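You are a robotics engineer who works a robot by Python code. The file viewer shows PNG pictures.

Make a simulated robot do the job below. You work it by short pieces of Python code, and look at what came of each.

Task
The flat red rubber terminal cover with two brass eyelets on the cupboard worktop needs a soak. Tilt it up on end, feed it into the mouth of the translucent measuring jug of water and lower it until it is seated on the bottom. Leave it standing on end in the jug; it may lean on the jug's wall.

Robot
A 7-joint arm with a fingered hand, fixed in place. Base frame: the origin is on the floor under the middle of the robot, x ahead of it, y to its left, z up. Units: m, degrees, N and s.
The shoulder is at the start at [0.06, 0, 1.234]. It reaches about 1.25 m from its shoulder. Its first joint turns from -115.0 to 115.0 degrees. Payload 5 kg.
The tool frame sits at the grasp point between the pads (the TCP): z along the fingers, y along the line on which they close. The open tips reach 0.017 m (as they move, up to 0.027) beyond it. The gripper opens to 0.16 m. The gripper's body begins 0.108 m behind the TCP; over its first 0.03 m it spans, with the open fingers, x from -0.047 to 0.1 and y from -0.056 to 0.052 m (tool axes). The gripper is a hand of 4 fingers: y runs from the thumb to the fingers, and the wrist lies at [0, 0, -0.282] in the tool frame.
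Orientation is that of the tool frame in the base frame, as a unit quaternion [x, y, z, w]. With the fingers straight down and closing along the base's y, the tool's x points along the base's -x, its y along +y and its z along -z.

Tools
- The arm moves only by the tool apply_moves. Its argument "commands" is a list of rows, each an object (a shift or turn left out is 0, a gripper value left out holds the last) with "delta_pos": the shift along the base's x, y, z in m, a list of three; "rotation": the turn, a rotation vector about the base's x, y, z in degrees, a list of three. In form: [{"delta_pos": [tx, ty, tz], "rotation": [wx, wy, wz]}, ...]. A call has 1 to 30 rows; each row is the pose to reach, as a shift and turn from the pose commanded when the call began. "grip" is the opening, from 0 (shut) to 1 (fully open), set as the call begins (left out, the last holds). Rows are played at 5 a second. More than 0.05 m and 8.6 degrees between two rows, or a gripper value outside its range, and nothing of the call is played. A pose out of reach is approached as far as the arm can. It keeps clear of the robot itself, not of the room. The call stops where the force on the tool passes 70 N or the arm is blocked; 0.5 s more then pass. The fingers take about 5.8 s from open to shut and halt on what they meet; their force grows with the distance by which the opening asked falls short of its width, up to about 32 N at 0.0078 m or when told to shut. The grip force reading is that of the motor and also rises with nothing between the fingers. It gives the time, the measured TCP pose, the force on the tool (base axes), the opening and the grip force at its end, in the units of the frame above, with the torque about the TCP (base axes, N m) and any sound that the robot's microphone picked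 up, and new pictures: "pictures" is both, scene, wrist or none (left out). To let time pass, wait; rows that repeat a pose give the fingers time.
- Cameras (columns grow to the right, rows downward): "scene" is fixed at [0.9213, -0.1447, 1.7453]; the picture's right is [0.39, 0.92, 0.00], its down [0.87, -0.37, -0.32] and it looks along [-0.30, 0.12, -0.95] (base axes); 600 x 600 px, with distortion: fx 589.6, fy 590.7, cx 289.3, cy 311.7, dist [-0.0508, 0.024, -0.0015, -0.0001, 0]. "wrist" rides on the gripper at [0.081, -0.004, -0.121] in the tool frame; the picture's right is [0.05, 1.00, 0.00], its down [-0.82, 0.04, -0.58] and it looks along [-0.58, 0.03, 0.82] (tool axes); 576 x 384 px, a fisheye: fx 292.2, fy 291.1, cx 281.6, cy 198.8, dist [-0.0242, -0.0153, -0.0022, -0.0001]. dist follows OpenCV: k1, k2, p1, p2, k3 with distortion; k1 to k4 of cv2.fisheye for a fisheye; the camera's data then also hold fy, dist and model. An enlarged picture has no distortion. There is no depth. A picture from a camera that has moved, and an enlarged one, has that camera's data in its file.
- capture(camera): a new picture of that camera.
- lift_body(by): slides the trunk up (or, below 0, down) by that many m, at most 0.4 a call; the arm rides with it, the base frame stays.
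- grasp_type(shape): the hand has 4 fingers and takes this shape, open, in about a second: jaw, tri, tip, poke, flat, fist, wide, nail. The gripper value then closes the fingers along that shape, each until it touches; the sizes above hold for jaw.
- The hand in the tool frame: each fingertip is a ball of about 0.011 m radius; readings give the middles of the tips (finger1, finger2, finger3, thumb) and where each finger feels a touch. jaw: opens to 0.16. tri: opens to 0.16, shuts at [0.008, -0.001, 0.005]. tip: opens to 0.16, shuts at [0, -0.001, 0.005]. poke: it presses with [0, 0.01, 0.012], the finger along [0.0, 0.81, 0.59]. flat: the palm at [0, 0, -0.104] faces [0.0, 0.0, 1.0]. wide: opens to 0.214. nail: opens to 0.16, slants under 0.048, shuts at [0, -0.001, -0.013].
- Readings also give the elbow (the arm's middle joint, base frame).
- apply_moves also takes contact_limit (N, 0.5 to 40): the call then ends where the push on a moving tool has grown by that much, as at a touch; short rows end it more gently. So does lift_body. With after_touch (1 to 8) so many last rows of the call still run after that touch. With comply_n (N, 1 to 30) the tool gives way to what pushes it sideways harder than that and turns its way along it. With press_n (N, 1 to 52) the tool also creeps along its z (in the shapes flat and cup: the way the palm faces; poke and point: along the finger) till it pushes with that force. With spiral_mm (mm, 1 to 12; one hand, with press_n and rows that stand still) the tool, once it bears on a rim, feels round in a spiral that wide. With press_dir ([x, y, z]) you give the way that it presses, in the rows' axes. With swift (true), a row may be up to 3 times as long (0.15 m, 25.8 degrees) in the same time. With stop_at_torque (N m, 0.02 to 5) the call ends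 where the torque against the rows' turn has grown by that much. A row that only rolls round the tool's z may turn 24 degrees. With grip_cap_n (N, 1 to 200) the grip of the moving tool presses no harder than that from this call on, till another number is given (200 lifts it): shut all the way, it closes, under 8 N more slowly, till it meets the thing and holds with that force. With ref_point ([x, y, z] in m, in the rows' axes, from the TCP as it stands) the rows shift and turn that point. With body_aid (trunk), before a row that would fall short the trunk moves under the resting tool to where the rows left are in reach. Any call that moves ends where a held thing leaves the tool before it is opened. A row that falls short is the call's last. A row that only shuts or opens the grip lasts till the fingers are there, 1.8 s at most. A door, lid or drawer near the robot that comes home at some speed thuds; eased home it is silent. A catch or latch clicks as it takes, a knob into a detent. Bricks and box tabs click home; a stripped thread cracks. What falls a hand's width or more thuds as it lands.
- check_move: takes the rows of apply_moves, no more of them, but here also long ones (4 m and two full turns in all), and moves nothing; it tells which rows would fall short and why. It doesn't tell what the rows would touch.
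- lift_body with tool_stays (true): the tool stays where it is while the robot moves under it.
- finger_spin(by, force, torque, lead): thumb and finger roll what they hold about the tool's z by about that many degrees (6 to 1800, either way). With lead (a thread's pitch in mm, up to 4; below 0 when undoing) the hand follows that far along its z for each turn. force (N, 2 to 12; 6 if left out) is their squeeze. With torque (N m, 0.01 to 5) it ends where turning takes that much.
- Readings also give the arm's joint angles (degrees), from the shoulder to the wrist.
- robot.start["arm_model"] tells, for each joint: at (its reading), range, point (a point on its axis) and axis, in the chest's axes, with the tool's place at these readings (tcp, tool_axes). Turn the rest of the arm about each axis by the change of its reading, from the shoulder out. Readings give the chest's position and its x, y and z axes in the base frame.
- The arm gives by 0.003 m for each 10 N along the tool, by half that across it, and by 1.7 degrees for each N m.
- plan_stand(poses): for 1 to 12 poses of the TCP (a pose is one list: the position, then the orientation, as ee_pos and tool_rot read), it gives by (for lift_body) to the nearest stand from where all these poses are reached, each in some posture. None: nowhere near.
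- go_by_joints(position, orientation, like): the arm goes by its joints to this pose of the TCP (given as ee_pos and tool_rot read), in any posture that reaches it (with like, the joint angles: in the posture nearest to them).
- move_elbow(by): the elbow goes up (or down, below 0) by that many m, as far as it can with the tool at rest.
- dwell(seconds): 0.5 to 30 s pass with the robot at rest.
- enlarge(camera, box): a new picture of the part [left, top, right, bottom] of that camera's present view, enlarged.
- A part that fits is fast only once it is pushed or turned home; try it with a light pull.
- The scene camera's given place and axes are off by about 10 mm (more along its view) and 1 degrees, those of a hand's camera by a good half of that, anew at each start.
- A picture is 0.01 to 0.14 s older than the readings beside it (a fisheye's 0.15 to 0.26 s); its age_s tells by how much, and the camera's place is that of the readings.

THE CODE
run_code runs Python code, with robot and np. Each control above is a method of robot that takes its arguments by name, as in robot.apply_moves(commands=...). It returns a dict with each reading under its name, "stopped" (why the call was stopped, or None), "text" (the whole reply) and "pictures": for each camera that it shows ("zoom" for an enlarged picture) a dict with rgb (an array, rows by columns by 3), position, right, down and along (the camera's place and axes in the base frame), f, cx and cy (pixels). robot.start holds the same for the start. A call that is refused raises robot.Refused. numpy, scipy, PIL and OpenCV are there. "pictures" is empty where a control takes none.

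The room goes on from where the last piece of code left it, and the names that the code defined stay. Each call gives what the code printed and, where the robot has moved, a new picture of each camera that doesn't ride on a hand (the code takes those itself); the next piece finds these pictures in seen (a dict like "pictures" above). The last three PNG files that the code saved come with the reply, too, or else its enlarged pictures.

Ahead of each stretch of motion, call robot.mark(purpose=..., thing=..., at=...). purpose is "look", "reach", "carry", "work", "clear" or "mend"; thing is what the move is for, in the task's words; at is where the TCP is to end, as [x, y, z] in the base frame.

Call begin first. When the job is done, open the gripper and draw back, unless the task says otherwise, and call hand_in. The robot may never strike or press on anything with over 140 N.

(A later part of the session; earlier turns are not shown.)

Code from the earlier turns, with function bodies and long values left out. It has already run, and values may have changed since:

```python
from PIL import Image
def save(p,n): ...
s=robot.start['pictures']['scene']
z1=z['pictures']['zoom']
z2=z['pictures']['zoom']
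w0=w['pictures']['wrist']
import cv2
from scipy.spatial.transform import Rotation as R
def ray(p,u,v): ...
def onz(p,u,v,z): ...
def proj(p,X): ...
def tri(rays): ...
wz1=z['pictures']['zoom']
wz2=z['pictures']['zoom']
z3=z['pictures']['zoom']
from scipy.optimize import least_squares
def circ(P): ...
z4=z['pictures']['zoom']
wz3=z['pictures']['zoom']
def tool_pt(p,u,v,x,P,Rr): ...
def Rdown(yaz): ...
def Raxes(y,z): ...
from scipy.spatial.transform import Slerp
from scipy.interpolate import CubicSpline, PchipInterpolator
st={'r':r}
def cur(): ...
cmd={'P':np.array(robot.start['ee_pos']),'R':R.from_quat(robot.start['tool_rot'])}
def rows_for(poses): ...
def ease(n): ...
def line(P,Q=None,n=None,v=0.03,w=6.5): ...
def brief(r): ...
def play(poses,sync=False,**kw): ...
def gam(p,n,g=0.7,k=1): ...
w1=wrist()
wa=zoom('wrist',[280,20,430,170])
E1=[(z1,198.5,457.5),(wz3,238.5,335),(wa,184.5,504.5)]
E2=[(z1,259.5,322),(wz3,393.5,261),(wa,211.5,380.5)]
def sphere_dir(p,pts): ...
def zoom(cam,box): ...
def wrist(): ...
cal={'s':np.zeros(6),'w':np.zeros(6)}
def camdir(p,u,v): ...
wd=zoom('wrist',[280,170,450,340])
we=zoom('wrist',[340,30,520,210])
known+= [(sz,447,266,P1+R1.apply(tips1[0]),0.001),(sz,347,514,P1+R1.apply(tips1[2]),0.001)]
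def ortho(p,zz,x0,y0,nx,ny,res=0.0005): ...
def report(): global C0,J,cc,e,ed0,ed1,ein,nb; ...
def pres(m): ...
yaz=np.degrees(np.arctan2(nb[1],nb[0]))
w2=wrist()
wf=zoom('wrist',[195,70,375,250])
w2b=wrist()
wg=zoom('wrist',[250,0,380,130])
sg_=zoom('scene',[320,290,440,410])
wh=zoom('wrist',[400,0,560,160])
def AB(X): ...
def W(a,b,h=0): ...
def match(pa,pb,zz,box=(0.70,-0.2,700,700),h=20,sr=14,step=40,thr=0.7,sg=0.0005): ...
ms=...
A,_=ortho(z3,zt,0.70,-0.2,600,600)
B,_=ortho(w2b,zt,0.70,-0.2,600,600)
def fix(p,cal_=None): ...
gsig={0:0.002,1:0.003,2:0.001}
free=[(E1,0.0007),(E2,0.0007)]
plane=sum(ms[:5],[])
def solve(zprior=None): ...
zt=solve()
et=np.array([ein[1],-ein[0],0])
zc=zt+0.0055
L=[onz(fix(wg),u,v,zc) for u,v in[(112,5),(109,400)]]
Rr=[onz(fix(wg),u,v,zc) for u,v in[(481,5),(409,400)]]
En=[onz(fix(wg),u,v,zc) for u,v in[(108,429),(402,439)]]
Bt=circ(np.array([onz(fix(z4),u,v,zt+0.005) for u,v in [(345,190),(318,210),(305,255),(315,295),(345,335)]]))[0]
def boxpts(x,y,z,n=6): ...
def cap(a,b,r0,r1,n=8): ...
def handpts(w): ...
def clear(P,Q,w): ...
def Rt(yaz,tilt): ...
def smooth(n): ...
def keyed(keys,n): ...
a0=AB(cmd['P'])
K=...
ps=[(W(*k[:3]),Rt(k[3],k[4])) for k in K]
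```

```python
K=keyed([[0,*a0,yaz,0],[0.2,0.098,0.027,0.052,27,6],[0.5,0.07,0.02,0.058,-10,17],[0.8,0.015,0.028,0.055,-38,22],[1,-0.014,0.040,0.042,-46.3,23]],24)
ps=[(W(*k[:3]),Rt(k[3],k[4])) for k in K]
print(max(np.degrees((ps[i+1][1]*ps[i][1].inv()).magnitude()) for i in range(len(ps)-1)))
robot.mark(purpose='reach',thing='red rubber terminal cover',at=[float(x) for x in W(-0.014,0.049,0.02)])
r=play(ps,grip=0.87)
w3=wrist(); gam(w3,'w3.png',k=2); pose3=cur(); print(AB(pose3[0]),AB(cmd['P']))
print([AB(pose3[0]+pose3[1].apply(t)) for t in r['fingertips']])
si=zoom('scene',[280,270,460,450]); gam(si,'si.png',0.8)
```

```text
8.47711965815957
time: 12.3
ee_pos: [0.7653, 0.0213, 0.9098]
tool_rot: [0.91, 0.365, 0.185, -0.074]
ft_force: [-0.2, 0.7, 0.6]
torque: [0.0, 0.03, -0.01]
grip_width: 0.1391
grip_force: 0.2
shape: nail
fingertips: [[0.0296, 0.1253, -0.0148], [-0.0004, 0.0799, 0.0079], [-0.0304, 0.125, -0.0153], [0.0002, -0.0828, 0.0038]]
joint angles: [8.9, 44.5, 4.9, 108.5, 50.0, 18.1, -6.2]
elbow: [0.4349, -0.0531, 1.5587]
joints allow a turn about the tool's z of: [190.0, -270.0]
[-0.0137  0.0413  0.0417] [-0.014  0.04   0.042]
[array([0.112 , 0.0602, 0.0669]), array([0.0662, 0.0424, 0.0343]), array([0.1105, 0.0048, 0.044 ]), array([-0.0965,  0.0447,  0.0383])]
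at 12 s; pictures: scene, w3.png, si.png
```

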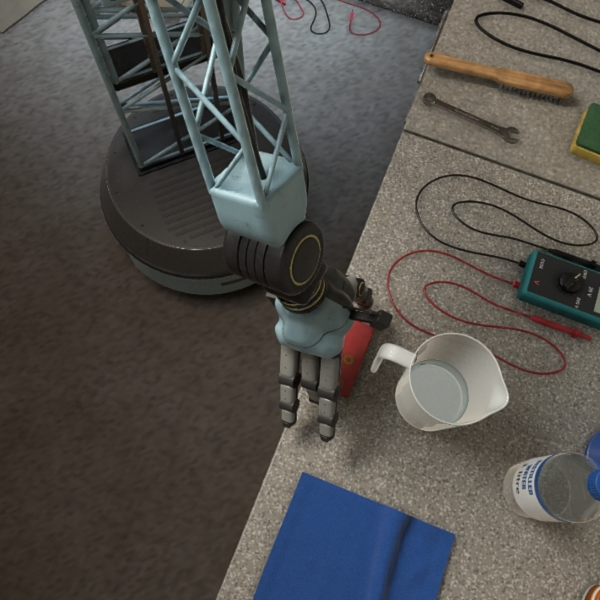

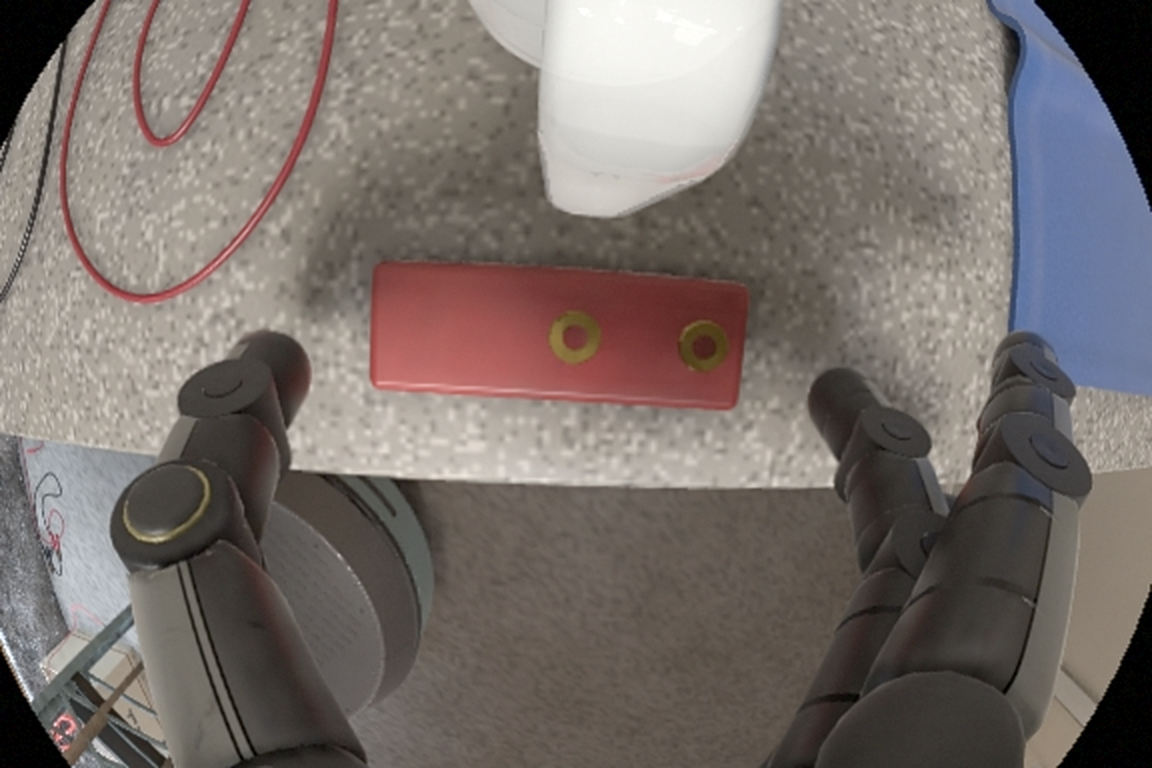

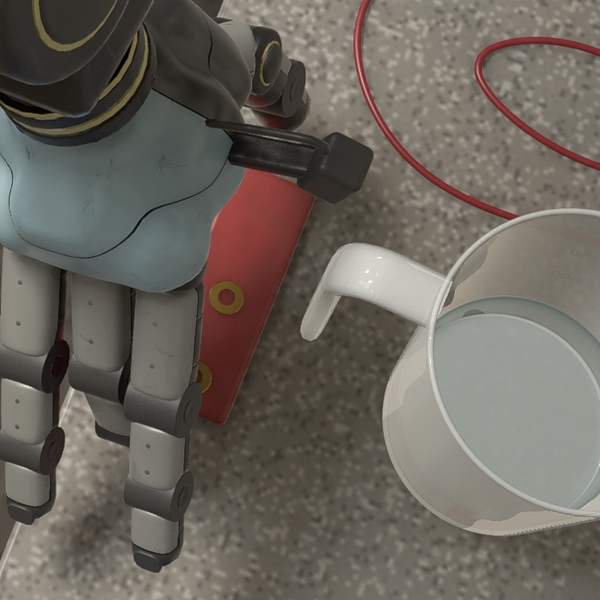

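```python
w3['grp']=3; gsig[3]=0.001
bx=(0.62,-0.15,700,800)
mA=match(w3,z3,zt,box=bx);mB=match(w3,sg_,zt,box=bx);mC=match(w3,w2b,zt,box=bx)
for m in (mA,mB,mC): print(len(m),pres(m).mean(0),pres(m).std(0))
plane+=mA+mB+mC
wi=zoom('wrist',[170,70,390,290]); wi['grp']=3; gam(wi,'wi.png',1)
zt=solve(); report(); et=np.array([ein[1],-ein[0],0])
def redrect(p,zz):
    I=p['rgb'].astype(int); m=((I[...,0]-I[...,2]>0.30*I[...,0])&(I[...,0]>40)).astype('uint8')
    m=cv2.morphologyEx(m,cv2.MORPH_OPEN,np.ones((5,5),'uint8'))
    cn=max(cv2.findContours(m,cv2.RETR_EXTERNAL,cv2.CHAIN_APPROX_NONE)[0],key=cv2.contourArea)[:,0]
    q=fix(p); X=np.array([AB(onz(q,u,v,zz))[:2] for u,v in cn[::3]])
    return cv2.minAreaRect((X*1000).astype('float32'))
print(redrect(wi,zt+0.0055))
X=tri([ray(fix(wg),272,320),ray(fix(w3),703/2-.25,346.5/2-.25)]); print(AB(X[0]),X[1])
print([AB(pose3[0]+pose3[1].apply(t)) for t in r['fingertips']])
```

```text
23 [2.8432 3.1821] [0.0899 0.1522]
6 [2.1255 3.5928] [0.066  0.1017]
17 [2.8179 3.207 ] [0.0686 0.1828]
s [0.0027 0.0028 0.0026] [-0.9105  0.6828  0.3771] w [-0.0001 -0.006   0.0007] [-0.0952 -0.0432 -0.6943] {0: array([0.0004, 0.0018, 0.0005]), 1: array([-0.0026, -0.0006, -0.0006]), 2: array([-0.0002,  0.0014,  0.0003]), 3: array([-0.0014, -0.0022, -0.0003])} zt 0.8679807857929024 0.001315003113097872 rms 0.3491793456272712 2.1647362056589263
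[[ 0.7679 -0.012   0.871 ]
 [ 0.7979  0.0157  0.871 ]
 [ 0.8774 -0.0728  0.871 ]
 [ 0.8472 -0.1006  0.871 ]] [np.float64(0.0409), np.float64(0.1189), np.float64(0.0411), np.float64(0.1189)]
[[ 0.7675 -0.0119  0.871 ]
 [ 0.7988  0.0161  0.871 ]
 [ 0.8788 -0.0732  0.871 ]
 [ 0.8471 -0.1012  0.871 ]] [np.float64(0.042), np.float64(0.1199), np.float64(0.0423), np.float64(0.1196)]
C0 [ 0.8231 -0.0426  0.871 ] -48.23617178420688
edge [ 0.7406 -0.0107  0.865 ] [ 0.8655 -0.1366  0.865 ] 44.77532097587023 centre inside 0.036082445133972976 [np.float64(-0.001758252685618614), np.float64(0.00018585576007357937)]
jug base [0.8757 0.1115 0.0481]
0.14 [0.8743 0.1161 0.0587] [0.7998 0.0524 0.993 ]
0.15 [0.875  0.1126 0.0579] [0.8015 0.0498 1.003 ]
0.16 [0.8757 0.1091 0.0571] [0.8032 0.0472 1.013 ]
handle tip (array([0.8081, 0.0517, 0.8914]), [np.float64(0.002073584027055179), np.float64(0.0020735840270551696)])
((-14.12851333618164, 51.66865158081055), (42.31816482543945, 119.10359954833984), 88.58676147460938)
[0.03   0.0506 0.0098] [np.float64(0.0002058249433614905), np.float64(0.0002058249433617385)]
[array([0.112 , 0.0592, 0.067 ]), array([0.0663, 0.0413, 0.0344]), array([0.1107, 0.0038, 0.0441]), array([-0.0964,  0.0433,  0.0384])]
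at 12 s; pictures: wi.png
```

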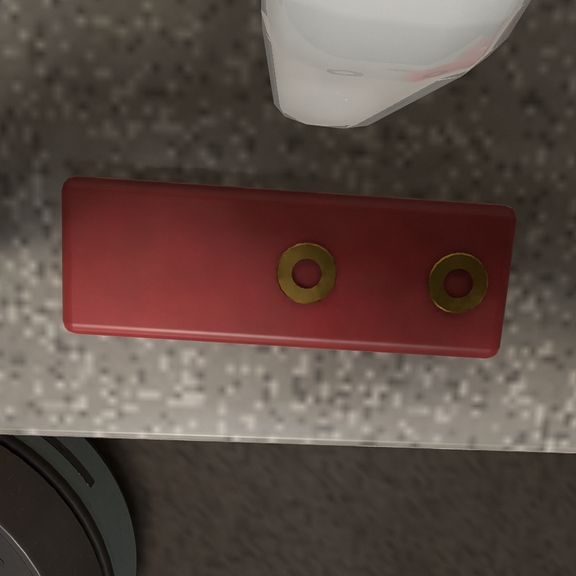

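```python
Qg=R.from_rotvec(-np.radians(0.8)*ein)*Rt(-46.6,23)
tp=np.array(r['fingertips']); print(Qg.apply(tp[1])[2]-0.011,Qg.apply(tp[3])[2]+-0.013)
if abs(Qg.apply(tp[1])[2]-0.011-Qg.apply(tp[3])[2]+0.013)>0.002:
    Qg=R.from_rotvec(np.radians(0.8)*ein)*Rt(-46.6,23); print(Qg.apply(tp[1])[2]-0.011,Qg.apply(tp[3])[2]+-0.013)
ps=line(W(-0.0143,0.051,0.0225),Qg,n=5)+[(W(-0.0143,0.051,h),Qg) for h in np.arange(0.021,0.0135,-0.001)]
r=play(ps,contact_limit=2.5)
P,Q=cur(); print(AB(P),[AB(P+Q.apply(t)) for t in r['fingertips']])
w4=wrist(); gam(w4,'w4.png',k=2)
```

```text
-0.017311388847471652 -0.01757461509911152
time: 14.7
ee_pos: [0.7729, 0.0303, 0.8882]
tool_rot: [0.91, 0.361, 0.189, -0.069]
ft_force: [-0.3, 0.5, 1.5]
torque: [0.1, 0.07, 0.01]
grip_width: 0.1401
grip_force: 0.1
shape: nail
fingertips: [[0.0296, 0.1253, -0.0148], [-0.0004, 0.0799, 0.0079], [-0.0304, 0.125, -0.0153], [-0.0006, -0.0823, 0.0039]]
touch: [-, -, -, [-0.0085, -0.0925, 0.016]]
joint angles: [9.5, 47.0, 7.0, 107.6, 51.2, 15.1, -7.4]
elbow: [0.4478, -0.0584, 1.5415]
joints allow a turn about the tool's z of: [200.0, -270.0]
stopped in row 9: the force on the tool changed by as much as was asked; the commanded pose now lies on the row's line, as far along as the tool got
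[-0.0147  0.0518  0.0202] [array([0.1109, 0.0696, 0.0469]), array([0.0653, 0.0523, 0.0137]), array([0.1092, 0.0143, 0.0237]), array([-0.0969,  0.0551,  0.0155])]
at 15 s; pictures: scene, w4.png
```

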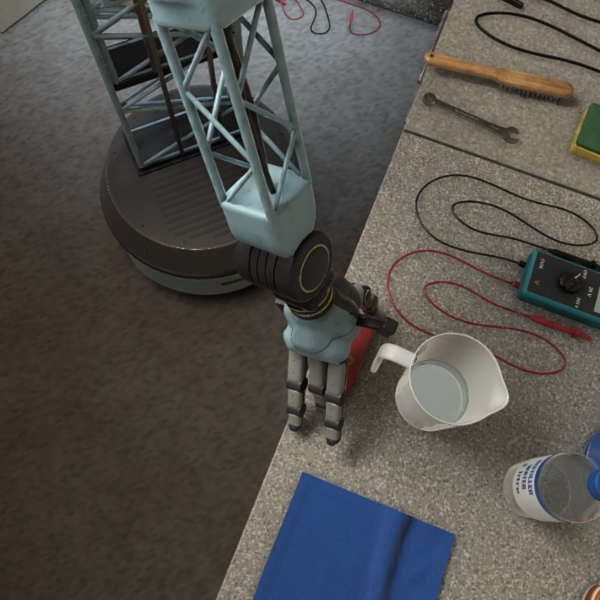

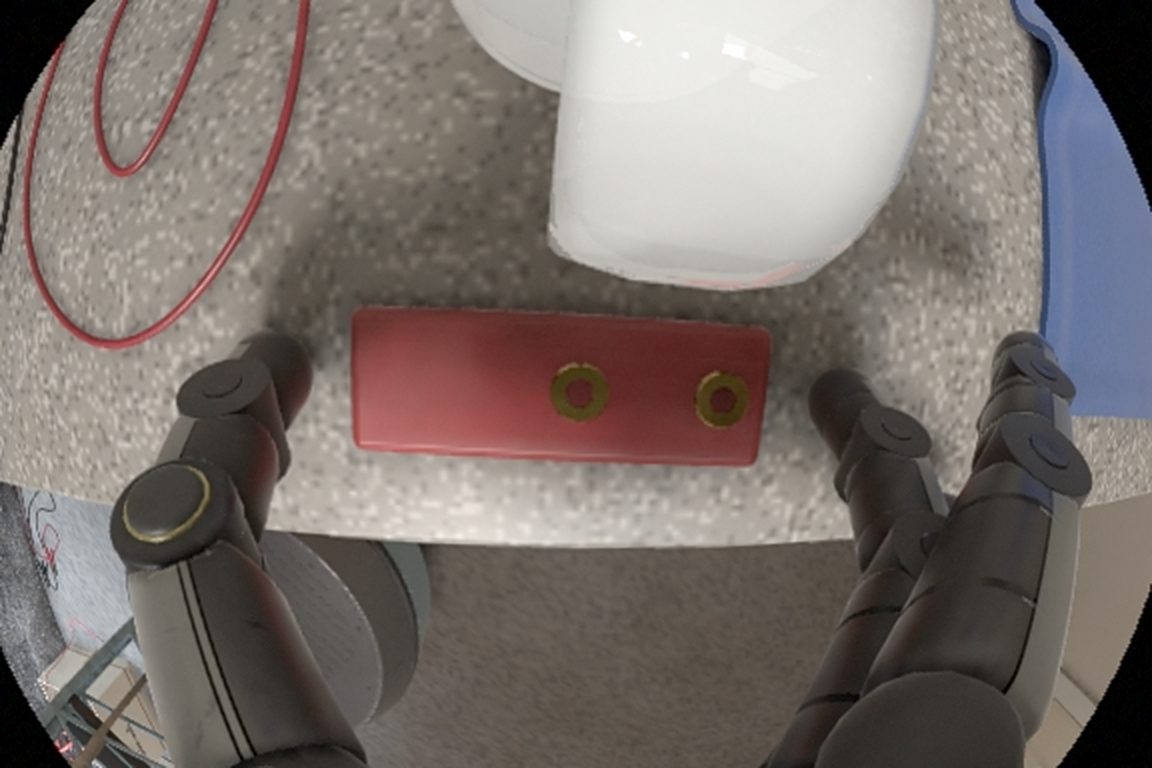

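```python
cmd['P']=W(-0.0143,0.051,AB(cur()[0])[2]); cmd['R']=Qg
r=play([(cmd['P'],Qg)],grip=0.0,grip_cap_n=5)
P,Q=cur(); print(AB(P),[AB(P+Q.apply(t)) for t in r['fingertips']])
print([AB(P+Q.apply(t)) for t in r.get('touch',[]) if t is not None and len(t)==3])
w5=wrist(); gam(w5,'w5.png',k=2)
```

```text
time: 16.8
ee_pos: [0.7732, 0.0293, 0.8887]
tool_rot: [0.91, 0.361, 0.189, -0.069]
ft_force: [0.7, 0.2, 1.6]
mean force: [-0.3, 0.25, 1.79]
torque: [0.08, 0.05, 0.03]
grip_width: 0.1081
grip_force: 5.2
shape: nail
fingertips: [[0.0297, 0.1142, -0.0054], [0.0004, 0.0622, 0.0059], [-0.0296, 0.1142, -0.0062], [-0.0005, -0.0716, 0.0041]]
touch: [-, [-0.0031, 0.0558, 0.0119], -, [-0.0037, -0.0645, 0.0104]]
joint angles: [9.6, 46.9, 7.0, 107.6, 51.2, 15.1, -7.4]
elbow: [0.4492, -0.0579, 1.5441]
joints allow a turn about the tool's z of: [200.0, -270.0]
[-0.0138  0.0513  0.0207] [array([0.1009, 0.0732, 0.0386]), array([0.0485, 0.0522, 0.0161]), array([0.0996, 0.0184, 0.016 ]), array([-0.0853,  0.0545,  0.016 ])]
[array([0.0422, 0.0516, 0.0092]), array([-0.0781,  0.0538,  0.009 ])]
at 17 s; pictures: scene, w5.png
```

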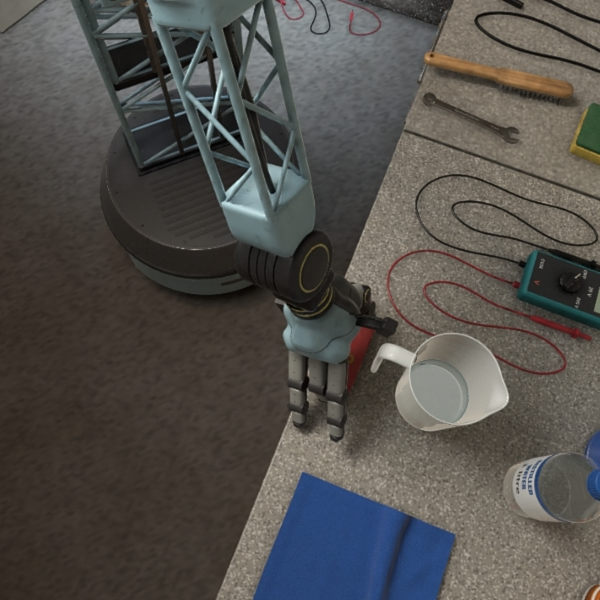

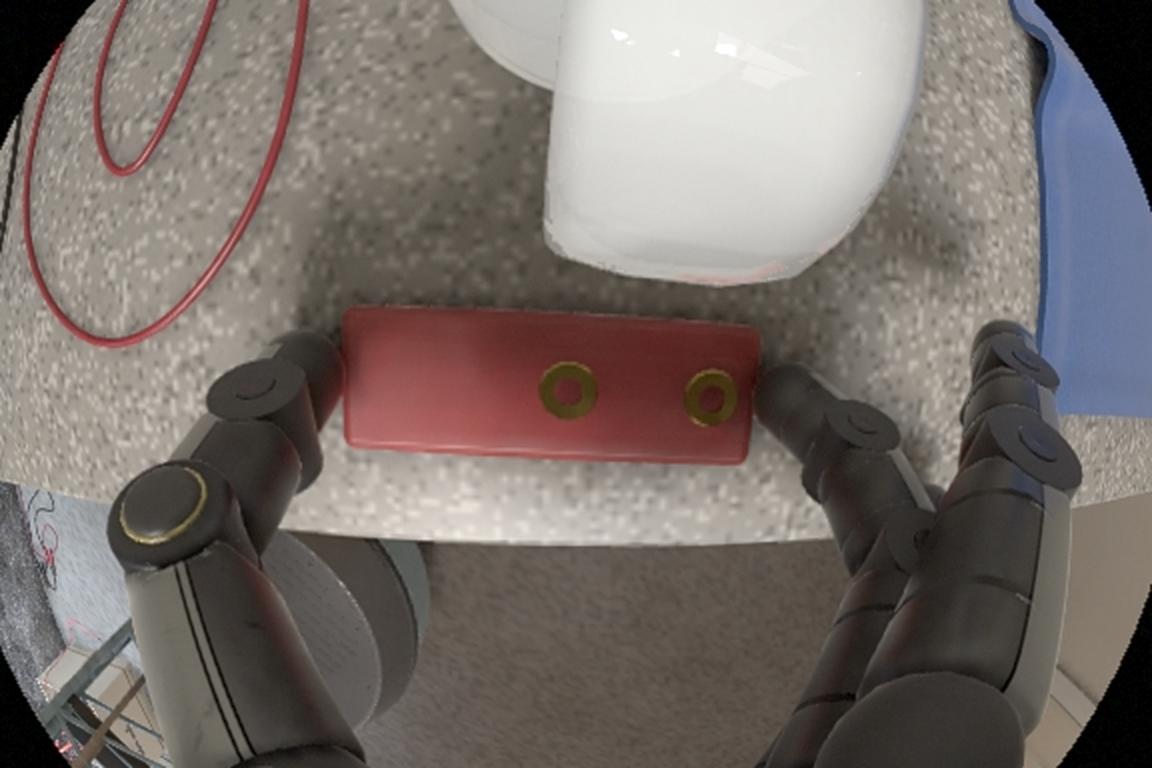

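```python
def handpts(w):
    return dict(body=boxpts((-.05,.05),(-.057,.057),(-.28,-.104),8),cam=boxpts((.05,.1),(-.022,.014),(-.145,-.108)),
      spare=np.vstack([cap([x,.035,-.115],[x,y,z],.017,.012) for x in(.03,-.03) for y,z in((.125,-.015),(.114,-.006))]),
      fin=cap([0,.06,-.07],[0,w/2+.011,.008],.017,.011),thumb=cap([0,-.065,-.06],[0,-w/2-.013,.006],.019,.013))
hs=AB(cmd['P'])[2]
def Rg(y): return R.from_euler('z',y+46.6,degrees=True)*R.from_rotvec(-np.radians(0.35)*ein)*Rt(-46.6,23)
print(np.degrees((Rg(-46.6)*Qg.inv()).magnitude()))
keysA=[[0,-0.0143,0.051,hs,-46.6],[0.45,0.018,0.050,hs-0.0004,-31],[1,0.042,0.046,hs-0.0005,-3]]
keysB=[[0,0.042,0.046,hs-0.0005,-3],[0.55,0.07,0.036,hs-0.0005,25],[1,0.105,0.024,hs-0.0005,44.8]]
for keys in (keysA,keysB):
    for k in keyed(keys,8): print(k,clear(W(*k[:3]),Rg(k[3]),0.11))
psA=[(W(*k[:3]),Rg(k[3])) for k in keyed(keysA,14)]; psB=[(W(*k[:3]),Rg(k[3])) for k in keyed(keysB,15)]
print(robot.check_move(commands=rows_for(psA+psB))['text'])
ok=all(min(clear(P,Q,0.11)[n][0] for n in('jug','handle'))>0.008 for P,Q in psA)
if ok:
    robot.mark(purpose='work',thing='red rubber terminal cover',at=[float(x) for x in psB[-1][0]])
    r=play(psA,grip=0.64)
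    P,Q=cur(); print(AB(P),[AB(P+Q.apply(t)) for t in r['fingertips']])
    w6=wrist(); gam(w6,'w6.png',k=2)
```

```text
0.44999999999999946
[ -0.0107   0.051    0.0202 -45.3908] {'jug': (0.024, 'cam'), 'handle': (0.009, 'cam'), 'table': (0.001, 'thumb'), 'cloth': (0.053, 'spare'), 'bottle': (0.223, 'cam')}
[ -0.0016   0.0508   0.02   -41.8938] {'jug': (0.024, 'cam'), 'handle': (0.009, 'cam'), 'table': (0.001, 'thumb'), 'cloth': (0.04, 'spare'), 'bottle': (0.221, 'cam')}
[  0.0099   0.0504   0.0199 -36.2525] {'jug': (0.024, 'cam'), 'handle': (0.009, 'cam'), 'table': (0.001, 'thumb'), 'cloth': (0.025, 'spare'), 'bottle': (0.215, 'spare')}
[  0.0207   0.0498   0.0198 -28.9015] {'jug': (0.026, 'cam'), 'handle': (0.009, 'cam'), 'table': (0.001, 'thumb'), 'cloth': (0.014, 'spare'), 'bottle': (0.203, 'spare')}
[  0.0299   0.0488   0.0198 -20.3849] {'jug': (0.028, 'cam'), 'handle': (0.012, 'cam'), 'table': (0.001, 'thumb'), 'cloth': (0.009, 'spare'), 'bottle': (0.19, 'spare')}
[  0.0368   0.0475   0.0197 -11.9853] {'jug': (0.03, 'cam'), 'handle': (0.013, 'cam'), 'table': (0.001, 'thumb'), 'cloth': (0.008, 'spare'), 'bottle': (0.177, 'spare')}
[ 0.0407  0.0464  0.0197 -5.5444] {'jug': (0.033, 'cam'), 'handle': (0.015, 'cam'), 'table': (0.001, 'thumb'), 'cloth': (0.009, 'spare'), 'bottle': (0.167, 'spare')}
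[ 0.042   0.046   0.0197 -3.    ] {'jug': (0.034, 'cam'), 'handle': (0.015, 'cam'), 'table': (0.001, 'thumb'), 'cloth': (0.01, 'spare'), 'bottle': (0.163, 'spare')}
[ 0.0436  0.0454  0.0197 -0.6619] {'jug': (0.036, 'cam'), 'handle': (0.016, 'cam'), 'table': (0.001, 'thumb'), 'cloth': (0.01, 'spare'), 'bottle': (0.16, 'spare')}
[0.0484 0.0436 0.0197 5.3803] {'jug': (0.041, 'cam'), 'handle': (0.017, 'cam'), 'table': (0.002, 'fin'), 'cloth': (0.011, 'spare'), 'bottle': (0.153, 'spare')}
[ 0.0564  0.0408  0.0197 13.6202] {'jug': (0.035, 'spare'), 'handle': (0.021, 'cam'), 'table': (0.002, 'fin'), 'cloth': (0.014, 'spare'), 'bottle': (0.147, 'spare')}
[ 0.0669  0.0371  0.0197 22.6281] {'jug': (0.028, 'spare'), 'handle': (0.028, 'cam'), 'table': (0.002, 'fin'), 'cloth': (0.018, 'spare'), 'bottle': (0.144, 'spare')}
[ 0.079   0.0329  0.0197 31.1688] {'jug': (0.024, 'spare'), 'handle': (0.039, 'cam'), 'table': (0.002, 'fin'), 'cloth': (0.021, 'spare'), 'bottle': (0.145, 'spare')}
[ 0.0915  0.0286  0.0197 38.2414] {'jug': (0.024, 'spare'), 'handle': (0.052, 'cam'), 'table': (0.002, 'fin'), 'cloth': (0.022, 'spare'), 'bottle': (0.149, 'spare')}
[ 0.1012  0.0253  0.0197 43.0301] {'jug': (0.025, 'spare'), 'handle': (0.06, 'spare'), 'table': (0.002, 'fin'), 'cloth': (0.023, 'spare'), 'bottle': (0.153, 'spare')}
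[ 0.105   0.024   0.0197 44.8   ] {'jug': (0.026, 'spare'), 'handle': (0.06, 'spare'), 'table': (0.002, 'fin'), 'cloth': (0.023, 'spare'), 'bottle': (0.155, 'spare')}
every row is in reach
fingertips at the last pose, as now bent (base frame): [[0.901, 0.024, 0.906], [0.88, -0.028, 0.883], [0.94, -0.015, 0.883], [0.786, -0.123, 0.884]]
time: 20.1
ee_pos: [0.8101, -0.0149, 0.8932]
tool_rot: [0.714, 0.671, 0.149, -0.133]
ft_force: [-2.6, 0.1, 9.6]
torque: [0.01, -0.18, -0.25]
grip_width: 0.0966
grip_force: 0.6
shape: nail
fingertips: [[0.0303, 0.1208, -0.0131], [0.0009, 0.0564, 0.0058], [-0.0302, 0.1207, -0.0117], [0.0002, -0.0651, 0.0032]]
touch: [-, [-0.0043, 0.057, 0.0154], -, [-0.0042, -0.0612, 0.0125]]
joint angles: [12.8, 54.8, 5.0, 87.2, 27.9, 43.7, -27.6]
elbow: [0.4808, -0.091, 1.4828]
joints allow a turn about the tool's z of: [220.0, -200.0]
[0.0436 0.0464 0.0252] [array([0.1187, 0.1434, 0.0503]), array([0.0838, 0.0861, 0.0208]), array([0.1554, 0.1022, 0.0254]), array([-0.0061,  0.0043,  0.0217])]
at 20 s; pictures: scene, w6.png
```

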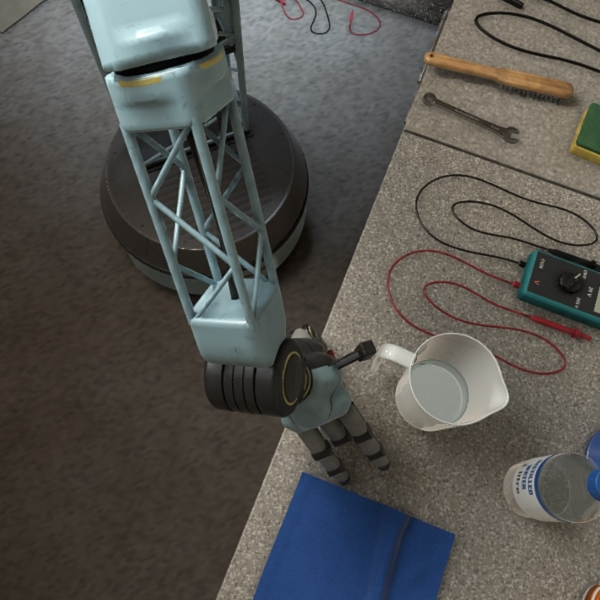

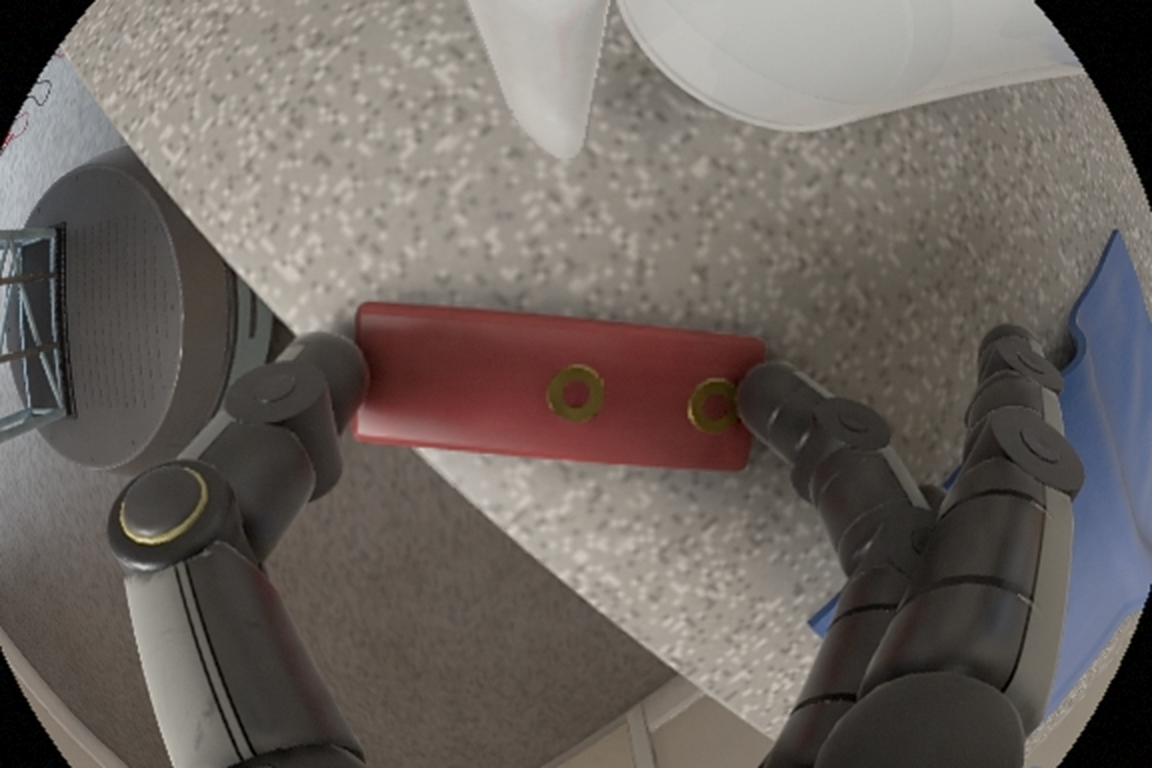

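```python
wj=zoom('wrist',[170,85,390,305]); gam(wj,'wj.png',0.8)
m=match(w6,z3,zt,box=bx); off=-pres(m).mean(0)/1000; print(len(m),off,pres(m).std(0))
cal['off'][6]=np.r_[off,0]; w6['grp']=wj['grp']=6
print(redrect(wj,zt+0.0055)); print('true tcp',AB(P+cal['off'][6]),[AB(P+Q.apply(t)+cal['off'][6]) for t in r['touch'] if t is not None and len(t)==3])
sj=zoom('scene',[360,305,520,465]); gam(sj,'sj.png',1)
```

```text
28 [-0.    -0.001] [0.1154 0.1051]
((41.473392486572266, 44.907814025878906), (121.33805847167969, 42.203346252441406), 39.62249755859375)
true tcp [0.0442 0.0457 0.0252] [array([0.0856, 0.0851, 0.0099]), array([-0.0021,  0.0059,  0.0115])]
at 20 s; pictures: wj.png, sj.png
```

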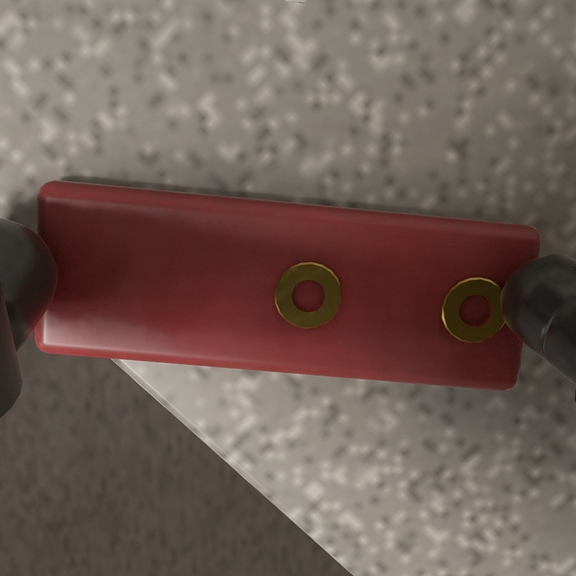

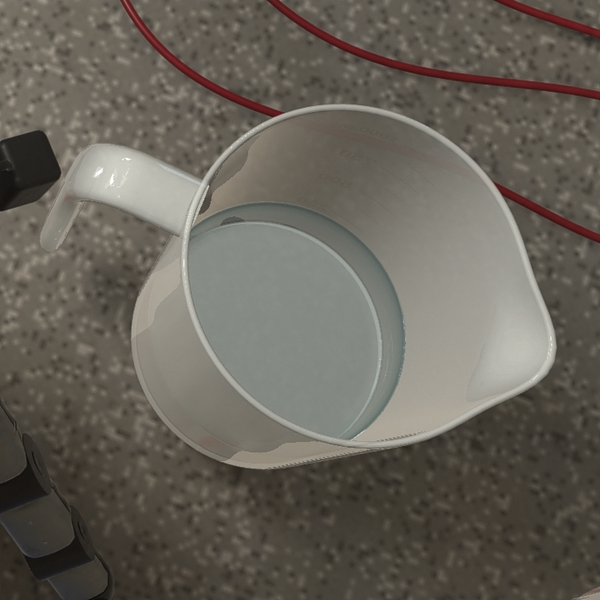

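```python
keysB=[[0,0.042,0.046,hs-0.0005,-3],[0.15,0.047,0.044,hs+0.001,2.5],[0.6,0.064,0.036,hs+0.0012,22],[1,0.082,0.026,hs+0.0012,38]]
psB=[(W(*k[:3]),Rg(k[3])) for k in keyed(keysB,15)]
print([min(clear(P,Q,0.1)[n][0] for P,Q in psB) for n in('jug','handle','cloth')])
r=play(psB,grip=0.58)
P,Q=cur(); print(AB(P),[AB(P+Q.apply(t)) for t in r['fingertips']])
w7=wrist(); gam(w7,'w7.png',k=2)
wk=zoom('wrist',[170,85,390,305]); gam(wk,'wk.png',0.8)
m=match(w7,z3,zt,box=bx); off=-pres(m).mean(0)/1000; print(len(m),off,pres(m).std(0))
cal['off'][7]=np.r_[off,0]; w7['grp']=wk['grp']=7
print(redrect(wk,zt+0.0065)); print('true tcp',AB(P+cal['off'][7]),[AB(P+Q.apply(t)+cal['off'][7]) for t in r['touch'] if t is not None and len(t)==3])
```

```text
[0.017, 0.016, 0.01]
time: 23.3
ee_pos: [0.8251, -0.0542, 0.892]
tool_rot: [0.43, 0.881, 0.091, -0.177]
ft_force: [-1.9, 3.2, 8.3]
torque: [0.12, -0.03, -0.1]
grip_width: 0.0897
grip_force: 0.5
shape: nail
fingertips: [[0.0303, 0.1183, -0.0096], [-0.0001, 0.0529, 0.0058], [-0.0302, 0.1207, -0.0117], [0.0001, -0.0621, 0.0037]]
touch: [-, [-0.0009, 0.0545, 0.0156], -, [-0.0035, -0.0613, 0.0134]]
joint angles: [13.6, 63.4, 7.3, 67.7, 10.1, 66.3, -52.7]
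elbow: [0.5148, -0.1021, 1.4202]
joints allow a turn about the tool's z of: [250.0, -150.0]
[0.082  0.0293 0.024 ] [array([0.0722, 0.1495, 0.0456]), array([0.0862, 0.0822, 0.0191]), array([0.1287, 0.1453, 0.024 ]), array([ 0.073 , -0.0321,  0.0201])]
28 [0.0008 0.0002] [1.2994 0.888 ]
((73.76898193359375, 25.076507568359375), (120.82418060302734, 41.62274169921875), 74.73619079589844)
true tcp [0.0825 0.03   0.024 ] [array([0.0838, 0.0849, 0.0097]), array([ 0.0731, -0.0305,  0.0098])]
at 23 s; pictures: scene, w7.png, wk.png
```

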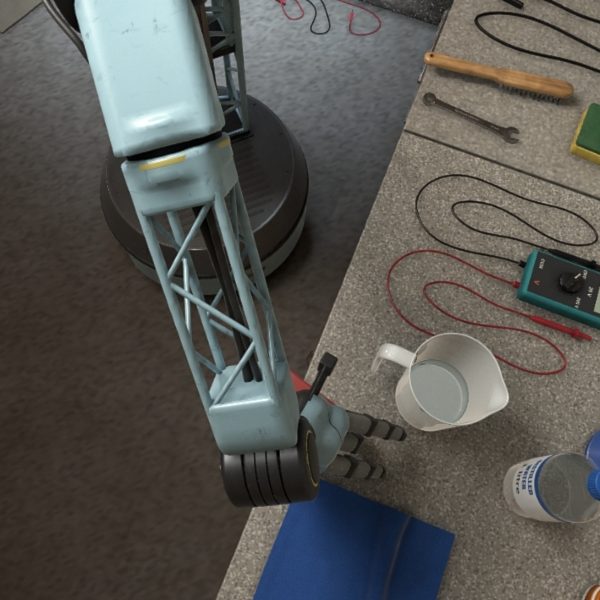

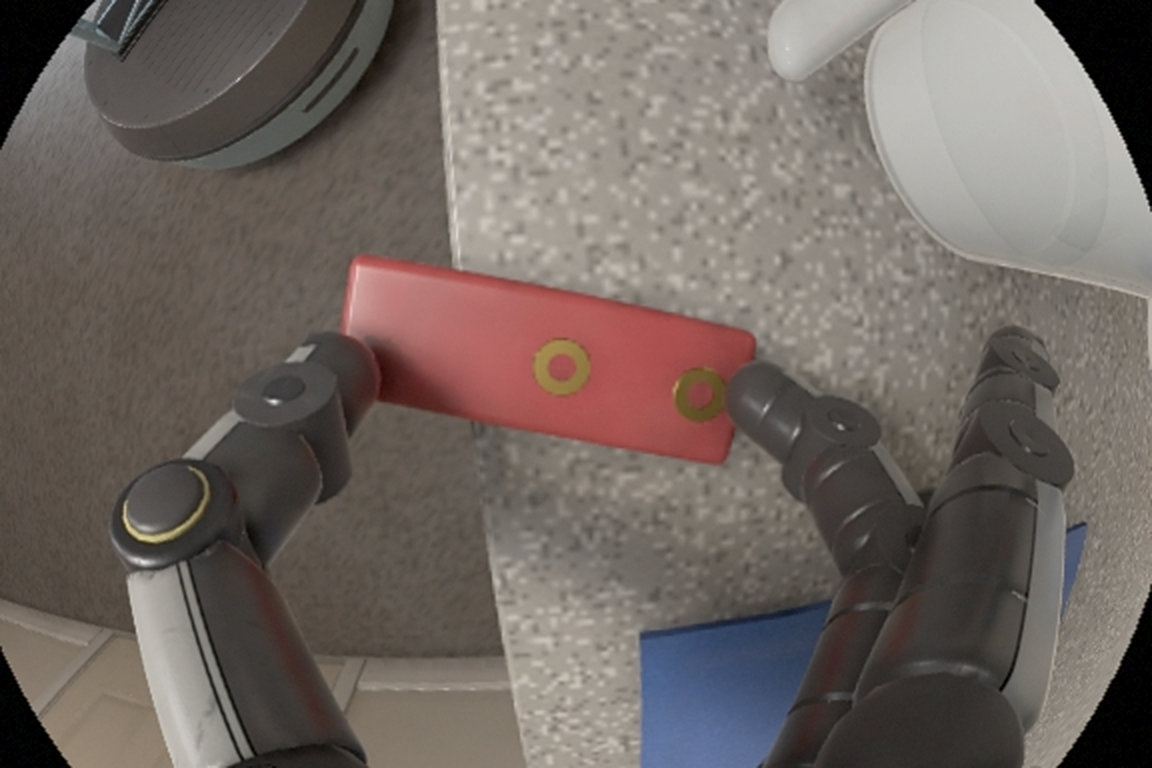

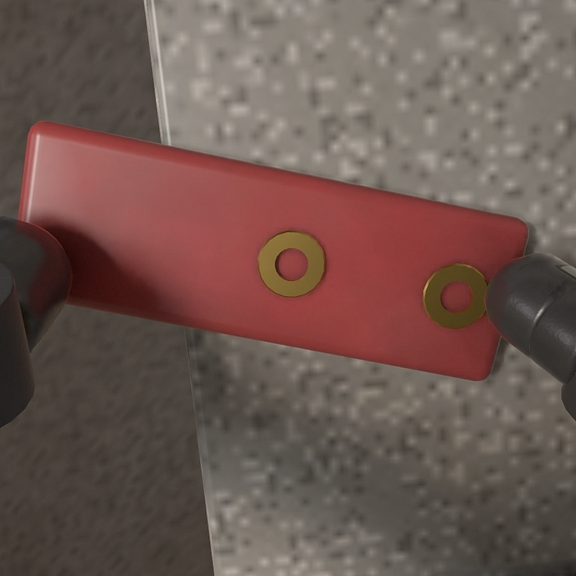

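```python
ax=np.array([np.cos(np.radians(29.5)),np.sin(np.radians(29.5)),0])
P0_=cmd['P'].copy(); Q0_=cmd['R']; side=np.array([-np.sin(np.radians(38)),np.cos(np.radians(38)),0])
def rollq(d): return R.from_rotvec(np.radians(d)*side)*Q0_
print('thumb dz',(rollq(2).apply([0,-0.06,0])-Q0_.apply([0,-0.06,0]))[2])
ps=[(P0_-ax*d,Q0_) for d in (0.001,0.0025,0.004,0.005)]
Pe=P0_-ax*0.005
robot.mark(purpose='work',thing='red rubber terminal cover',at=[float(x) for x in Pe])
r=play(ps)
P,Q=cur(); wk=zoom('wrist',[170,85,390,305]); wk['grp']=7; rr_=redrect(wk,zt+0.0065); print(rr_,AB(P))
if rr_[0][1]>15:
    back=(P-Pe)*[1,1,0]*0.6
    ps=[(Pe+back*f+[0,0,dz],rollq(d)) for f,dz,d in ((0.4,0.001,1.0),(0.8,0.0025,2),(1,0.005,3),(1,0.010,4),(0.5,0.018,5),(0,0.025,6),(0,0.028,6.5))]
    robot.mark(purpose='clear',thing='red rubber terminal cover',at=[float(x) for x in ps[-1][0]])
    r=play(ps)
P,Q=cur(); print(AB(P))
w8=wrist(); gam(w8,'w8.png',k=2)
wk=zoom('wrist',[150,50,390,290]); gam(wk,'wk.png',0.8)
m=match(w8,z3,zt,box=bx); off=-pres(m).mean(0)/1000; print(len(m),off,pres(m).std(0))
cal['off'][8]=np.r_[off,0]; w8['grp']=wk['grp']=8
print(redrect(wk,zt+0.0065))
```

```text
thumb dz 0.0020941539637229934
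time: 24.4
ee_pos: [0.8199, -0.0572, 0.8922]
tool_rot: [0.43, 0.881, 0.092, -0.176]
ft_force: [1.8, 5.5, 8.6]
torque: [0.13, -0.07, 0.0]
grip_width: 0.0924
grip_force: 0.6
shape: nail
fingertips: [[0.0309, 0.1168, -0.009], [-0.0005, 0.0576, 0.0055], [-0.0302, 0.1207, -0.0117], [0.0004, -0.0591, 0.0044]]
touch: [-, [-0.0007, 0.057, 0.0159], -, [-0.0035, -0.0587, 0.0139]]
joint angles: [14.0, 63.0, 7.4, 68.5, 10.0, 65.8, -53.1]
elbow: [0.5113, -0.1092, 1.4226]
joints allow a turn about the tool's z of: [250.0, -150.0]
((72.34579467773438, 22.398223876953125), (119.80065155029297, 41.499263763427734), 74.14693450927734) [0.0805 0.0235 0.0242]
time: 25.5
ee_pos: [0.8197, -0.0582, 0.8993]
tool_rot: [0.435, 0.878, 0.062, -0.192]
ft_force: [-0.4, 1.0, -0.4]
torque: [0.03, 0.0, -0.02]
grip_width: 0.0923
grip_force: 0.1
shape: nail
fingertips: [[0.0298, 0.1242, -0.014], [-0.0005, 0.0576, 0.0055], [-0.0307, 0.1237, -0.0153], [0.0004, -0.0591, 0.0044]]
joint angles: [12.2, 63.7, 5.8, 65.7, 8.5, 70.0, -50.3]
elbow: [0.5162, -0.0931, 1.4161]
joints allow a turn about the tool's z of: [250.0, -150.0]
stopped in row 4: the held thing left the tool; the commanded pose is now the measured one
[0.0811 0.0227 0.0313]
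26 [0.0009 0.0007] [0.3653 0.2207]
((73.93975067138672, 19.09457778930664), (121.24990844726562, 41.83261489868164), 74.87194061279297)
at 26 s; pictures: scene, w8.png, wk.png
```

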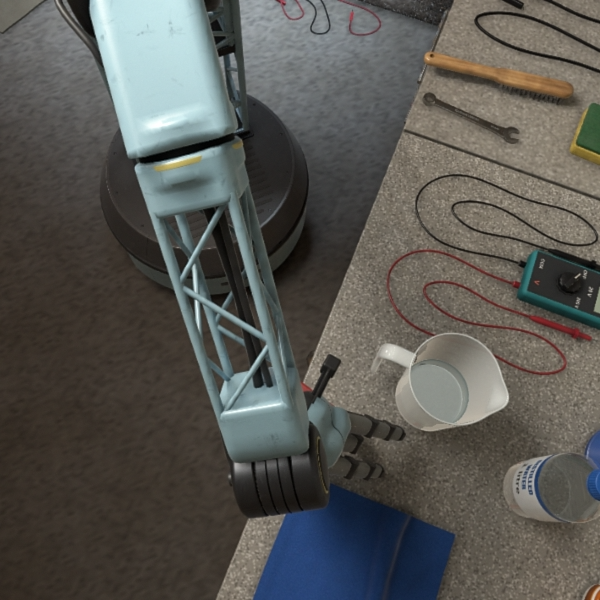

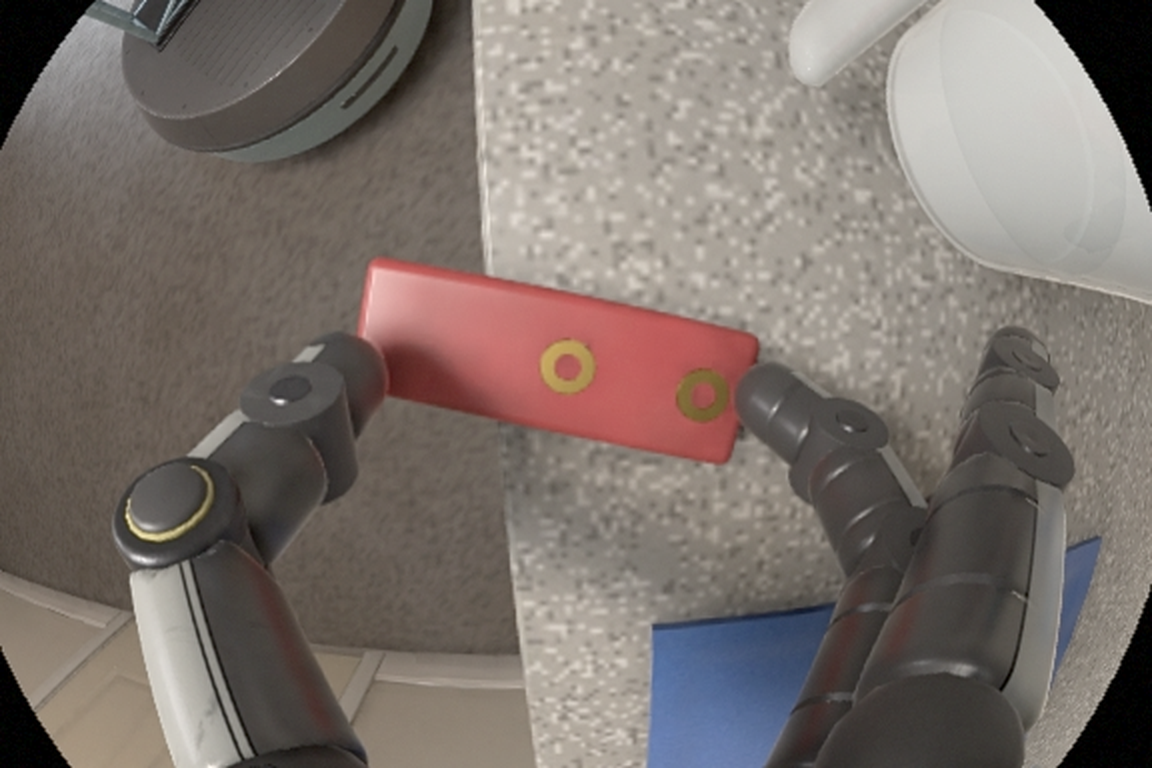

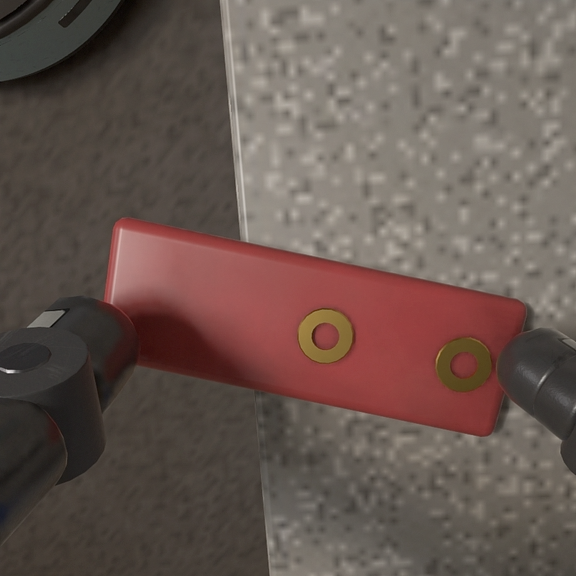

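```python
az=np.degrees(np.arctan2(et[1],et[0]))+74.9; ax=np.array([np.cos(np.radians(az)),np.sin(np.radians(az)),0]); lat=np.array([-ax[1],ax[0],0])
Cc=W(0.074,0.019,0.005); End=Cc-0.0595*ax
Rh=Raxes([0,0,1],ax)
Ps,Qs=cur(); Pn=End-0.032*ax; Pn[2]=zt+0.0055
n=24; sl=Slerp([0,1],R.concatenate([Qs,Rh])); ps=[]
for t in smooth(n):
    tt=1-(1-t)**1.7; X=Ps+(Pn-Ps)*tt; X[2]=Ps[2]+(Pn[2]-Ps[2])*t+0.012*np.sin(np.pi*t**0.6); ps.append((X,sl(min(t,1))))
def dcover(X):
    d=X-Cc; q=np.abs([d@ax,d@lat,d[2]])-[0.0595,0.0205,0.0045]; return np.linalg.norm(np.maximum(q,0))
def dtable(X):
    A=AB(X); return np.hypot(max(0,-A[1]),max(0,A[2]))
mins=[]
for i,(X,Q) in enumerate(ps):
    w=max(0.04,0.16-0.16/5.8*(0.2*(i+1)+0.27)); T=X+Q.apply([0,-w/2-0.013,0.008]);F=X+Q.apply([0,w/2+0.011,0.010])
    mins.append([dcover(T)-0.014,dcover(F)-0.012,dtable(T)-0.014,dtable(F)-0.012,*AB(T)])
mins=np.array(mins); print(mins[::2])
print('handles',[AB(tri([ray(fix(w0),*a_),ray(fix(w1),*b_)])[0]) for a_,b_ in [((388,198),(302,63))]])
ck=robot.check_move(commands=rows_for(ps))['text']; print(ck)
if mins[:,:4].min()>0.003 and ck.startswith('every row'):
    robot.mark(purpose='reach',thing='red rubber terminal cover',at=[float(x) for x in End+0.007*ax])
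    r=robot.grasp_type(shape='tip'); st['r']=r; brief(r)
    r=play(ps,grip=0.25)
    w9=wrist(); gam(w9,'w9.png',k=2); pose9=cur()
    sk=zoom('scene',[220,350,370,500]); gam(sk,'sk.png',0.7)
```

```text
[[ 0.0161  0.0173  0.0565  0.0073  0.0672 -0.0639  0.0297]
 [ 0.015   0.0125  0.0554  0.0152  0.0648 -0.0637  0.0275]
 [ 0.0151  0.0155  0.0559  0.0249  0.0605 -0.0667  0.0209]
 [ 0.0179  0.0248  0.0576  0.0343  0.0557 -0.0707  0.0112]
 [ 0.022   0.0322  0.0598  0.0417  0.0516 -0.0738  0.0002]
 [ 0.0254  0.0365  0.0611  0.046   0.0487 -0.0751 -0.0104]
 [ 0.0282  0.0371  0.0603  0.047   0.0475 -0.0743 -0.019 ]
 [ 0.0292  0.0343  0.0579  0.0496  0.0476 -0.0719 -0.0246]
 [ 0.0282  0.0289  0.0548  0.0531  0.0487 -0.0688 -0.0271]
 [ 0.0254  0.0245  0.0517  0.0554  0.0501 -0.0657 -0.0267]
 [ 0.023   0.0223  0.0493  0.0566  0.0514 -0.0633 -0.0259]
 [ 0.0229  0.0228  0.0479  0.0578  0.0521 -0.0619 -0.0273]]
handles [array([ 0.0561, -0.0003, -0.0634])]
every row is in reach
fingertips at the last pose, as now bent (base frame): [[0.706, -0.081, 0.998], [0.738, -0.097, 0.931], [0.735, -0.134, 0.998], [0.737, -0.098, 0.815]]
time: 26.4
ee_pos: [0.8199, -0.0578, 0.8992]
tool_rot: [0.435, 0.878, 0.061, -0.191]
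ft_force: [-0.1, 0.1, -0.6]
torque: [0.01, 0.01, -0.02]
grip_width: 0.1586
grip_force: 0.0
shape: tip
fingertips: [[0.0302, 0.1255, -0.0148], [0.0001, 0.0876, 0.0062], [-0.0307, 0.1237, -0.0153], [0.0004, -0.0898, 0.0055]]
joint angles: [12.1, 63.8, 5.8, 65.6, 8.5, 70.1, -50.2]
elbow: [0.5162, -0.0931, 1.4161]
time: 33.5
ee_pos: [0.7335, -0.1014, 0.8753]
tool_rot: [0.358, 0.611, 0.611, 0.354]
ft_force: [-0.4, 0.9, -0.1]
torque: [0.02, -0.01, -0.02]
grip_width: 0.0408
grip_force: 0.1
shape: tip
fingertips: [[0.0302, 0.1255, -0.0148], [-0.0003, 0.0296, 0.0062], [-0.0297, 0.1254, -0.0147], [0.0003, -0.0335, 0.0041]]
joint angles: [85.2, 106.4, 56.8, 112.4, -98.0, -23.6, -19.9]
elbow: [0.1343, -0.468, 1.0703]
joints allow a turn about the tool's z of: [190.0, -30.0]
at 33 s; pictures: scene, w9.png, sk.png
```

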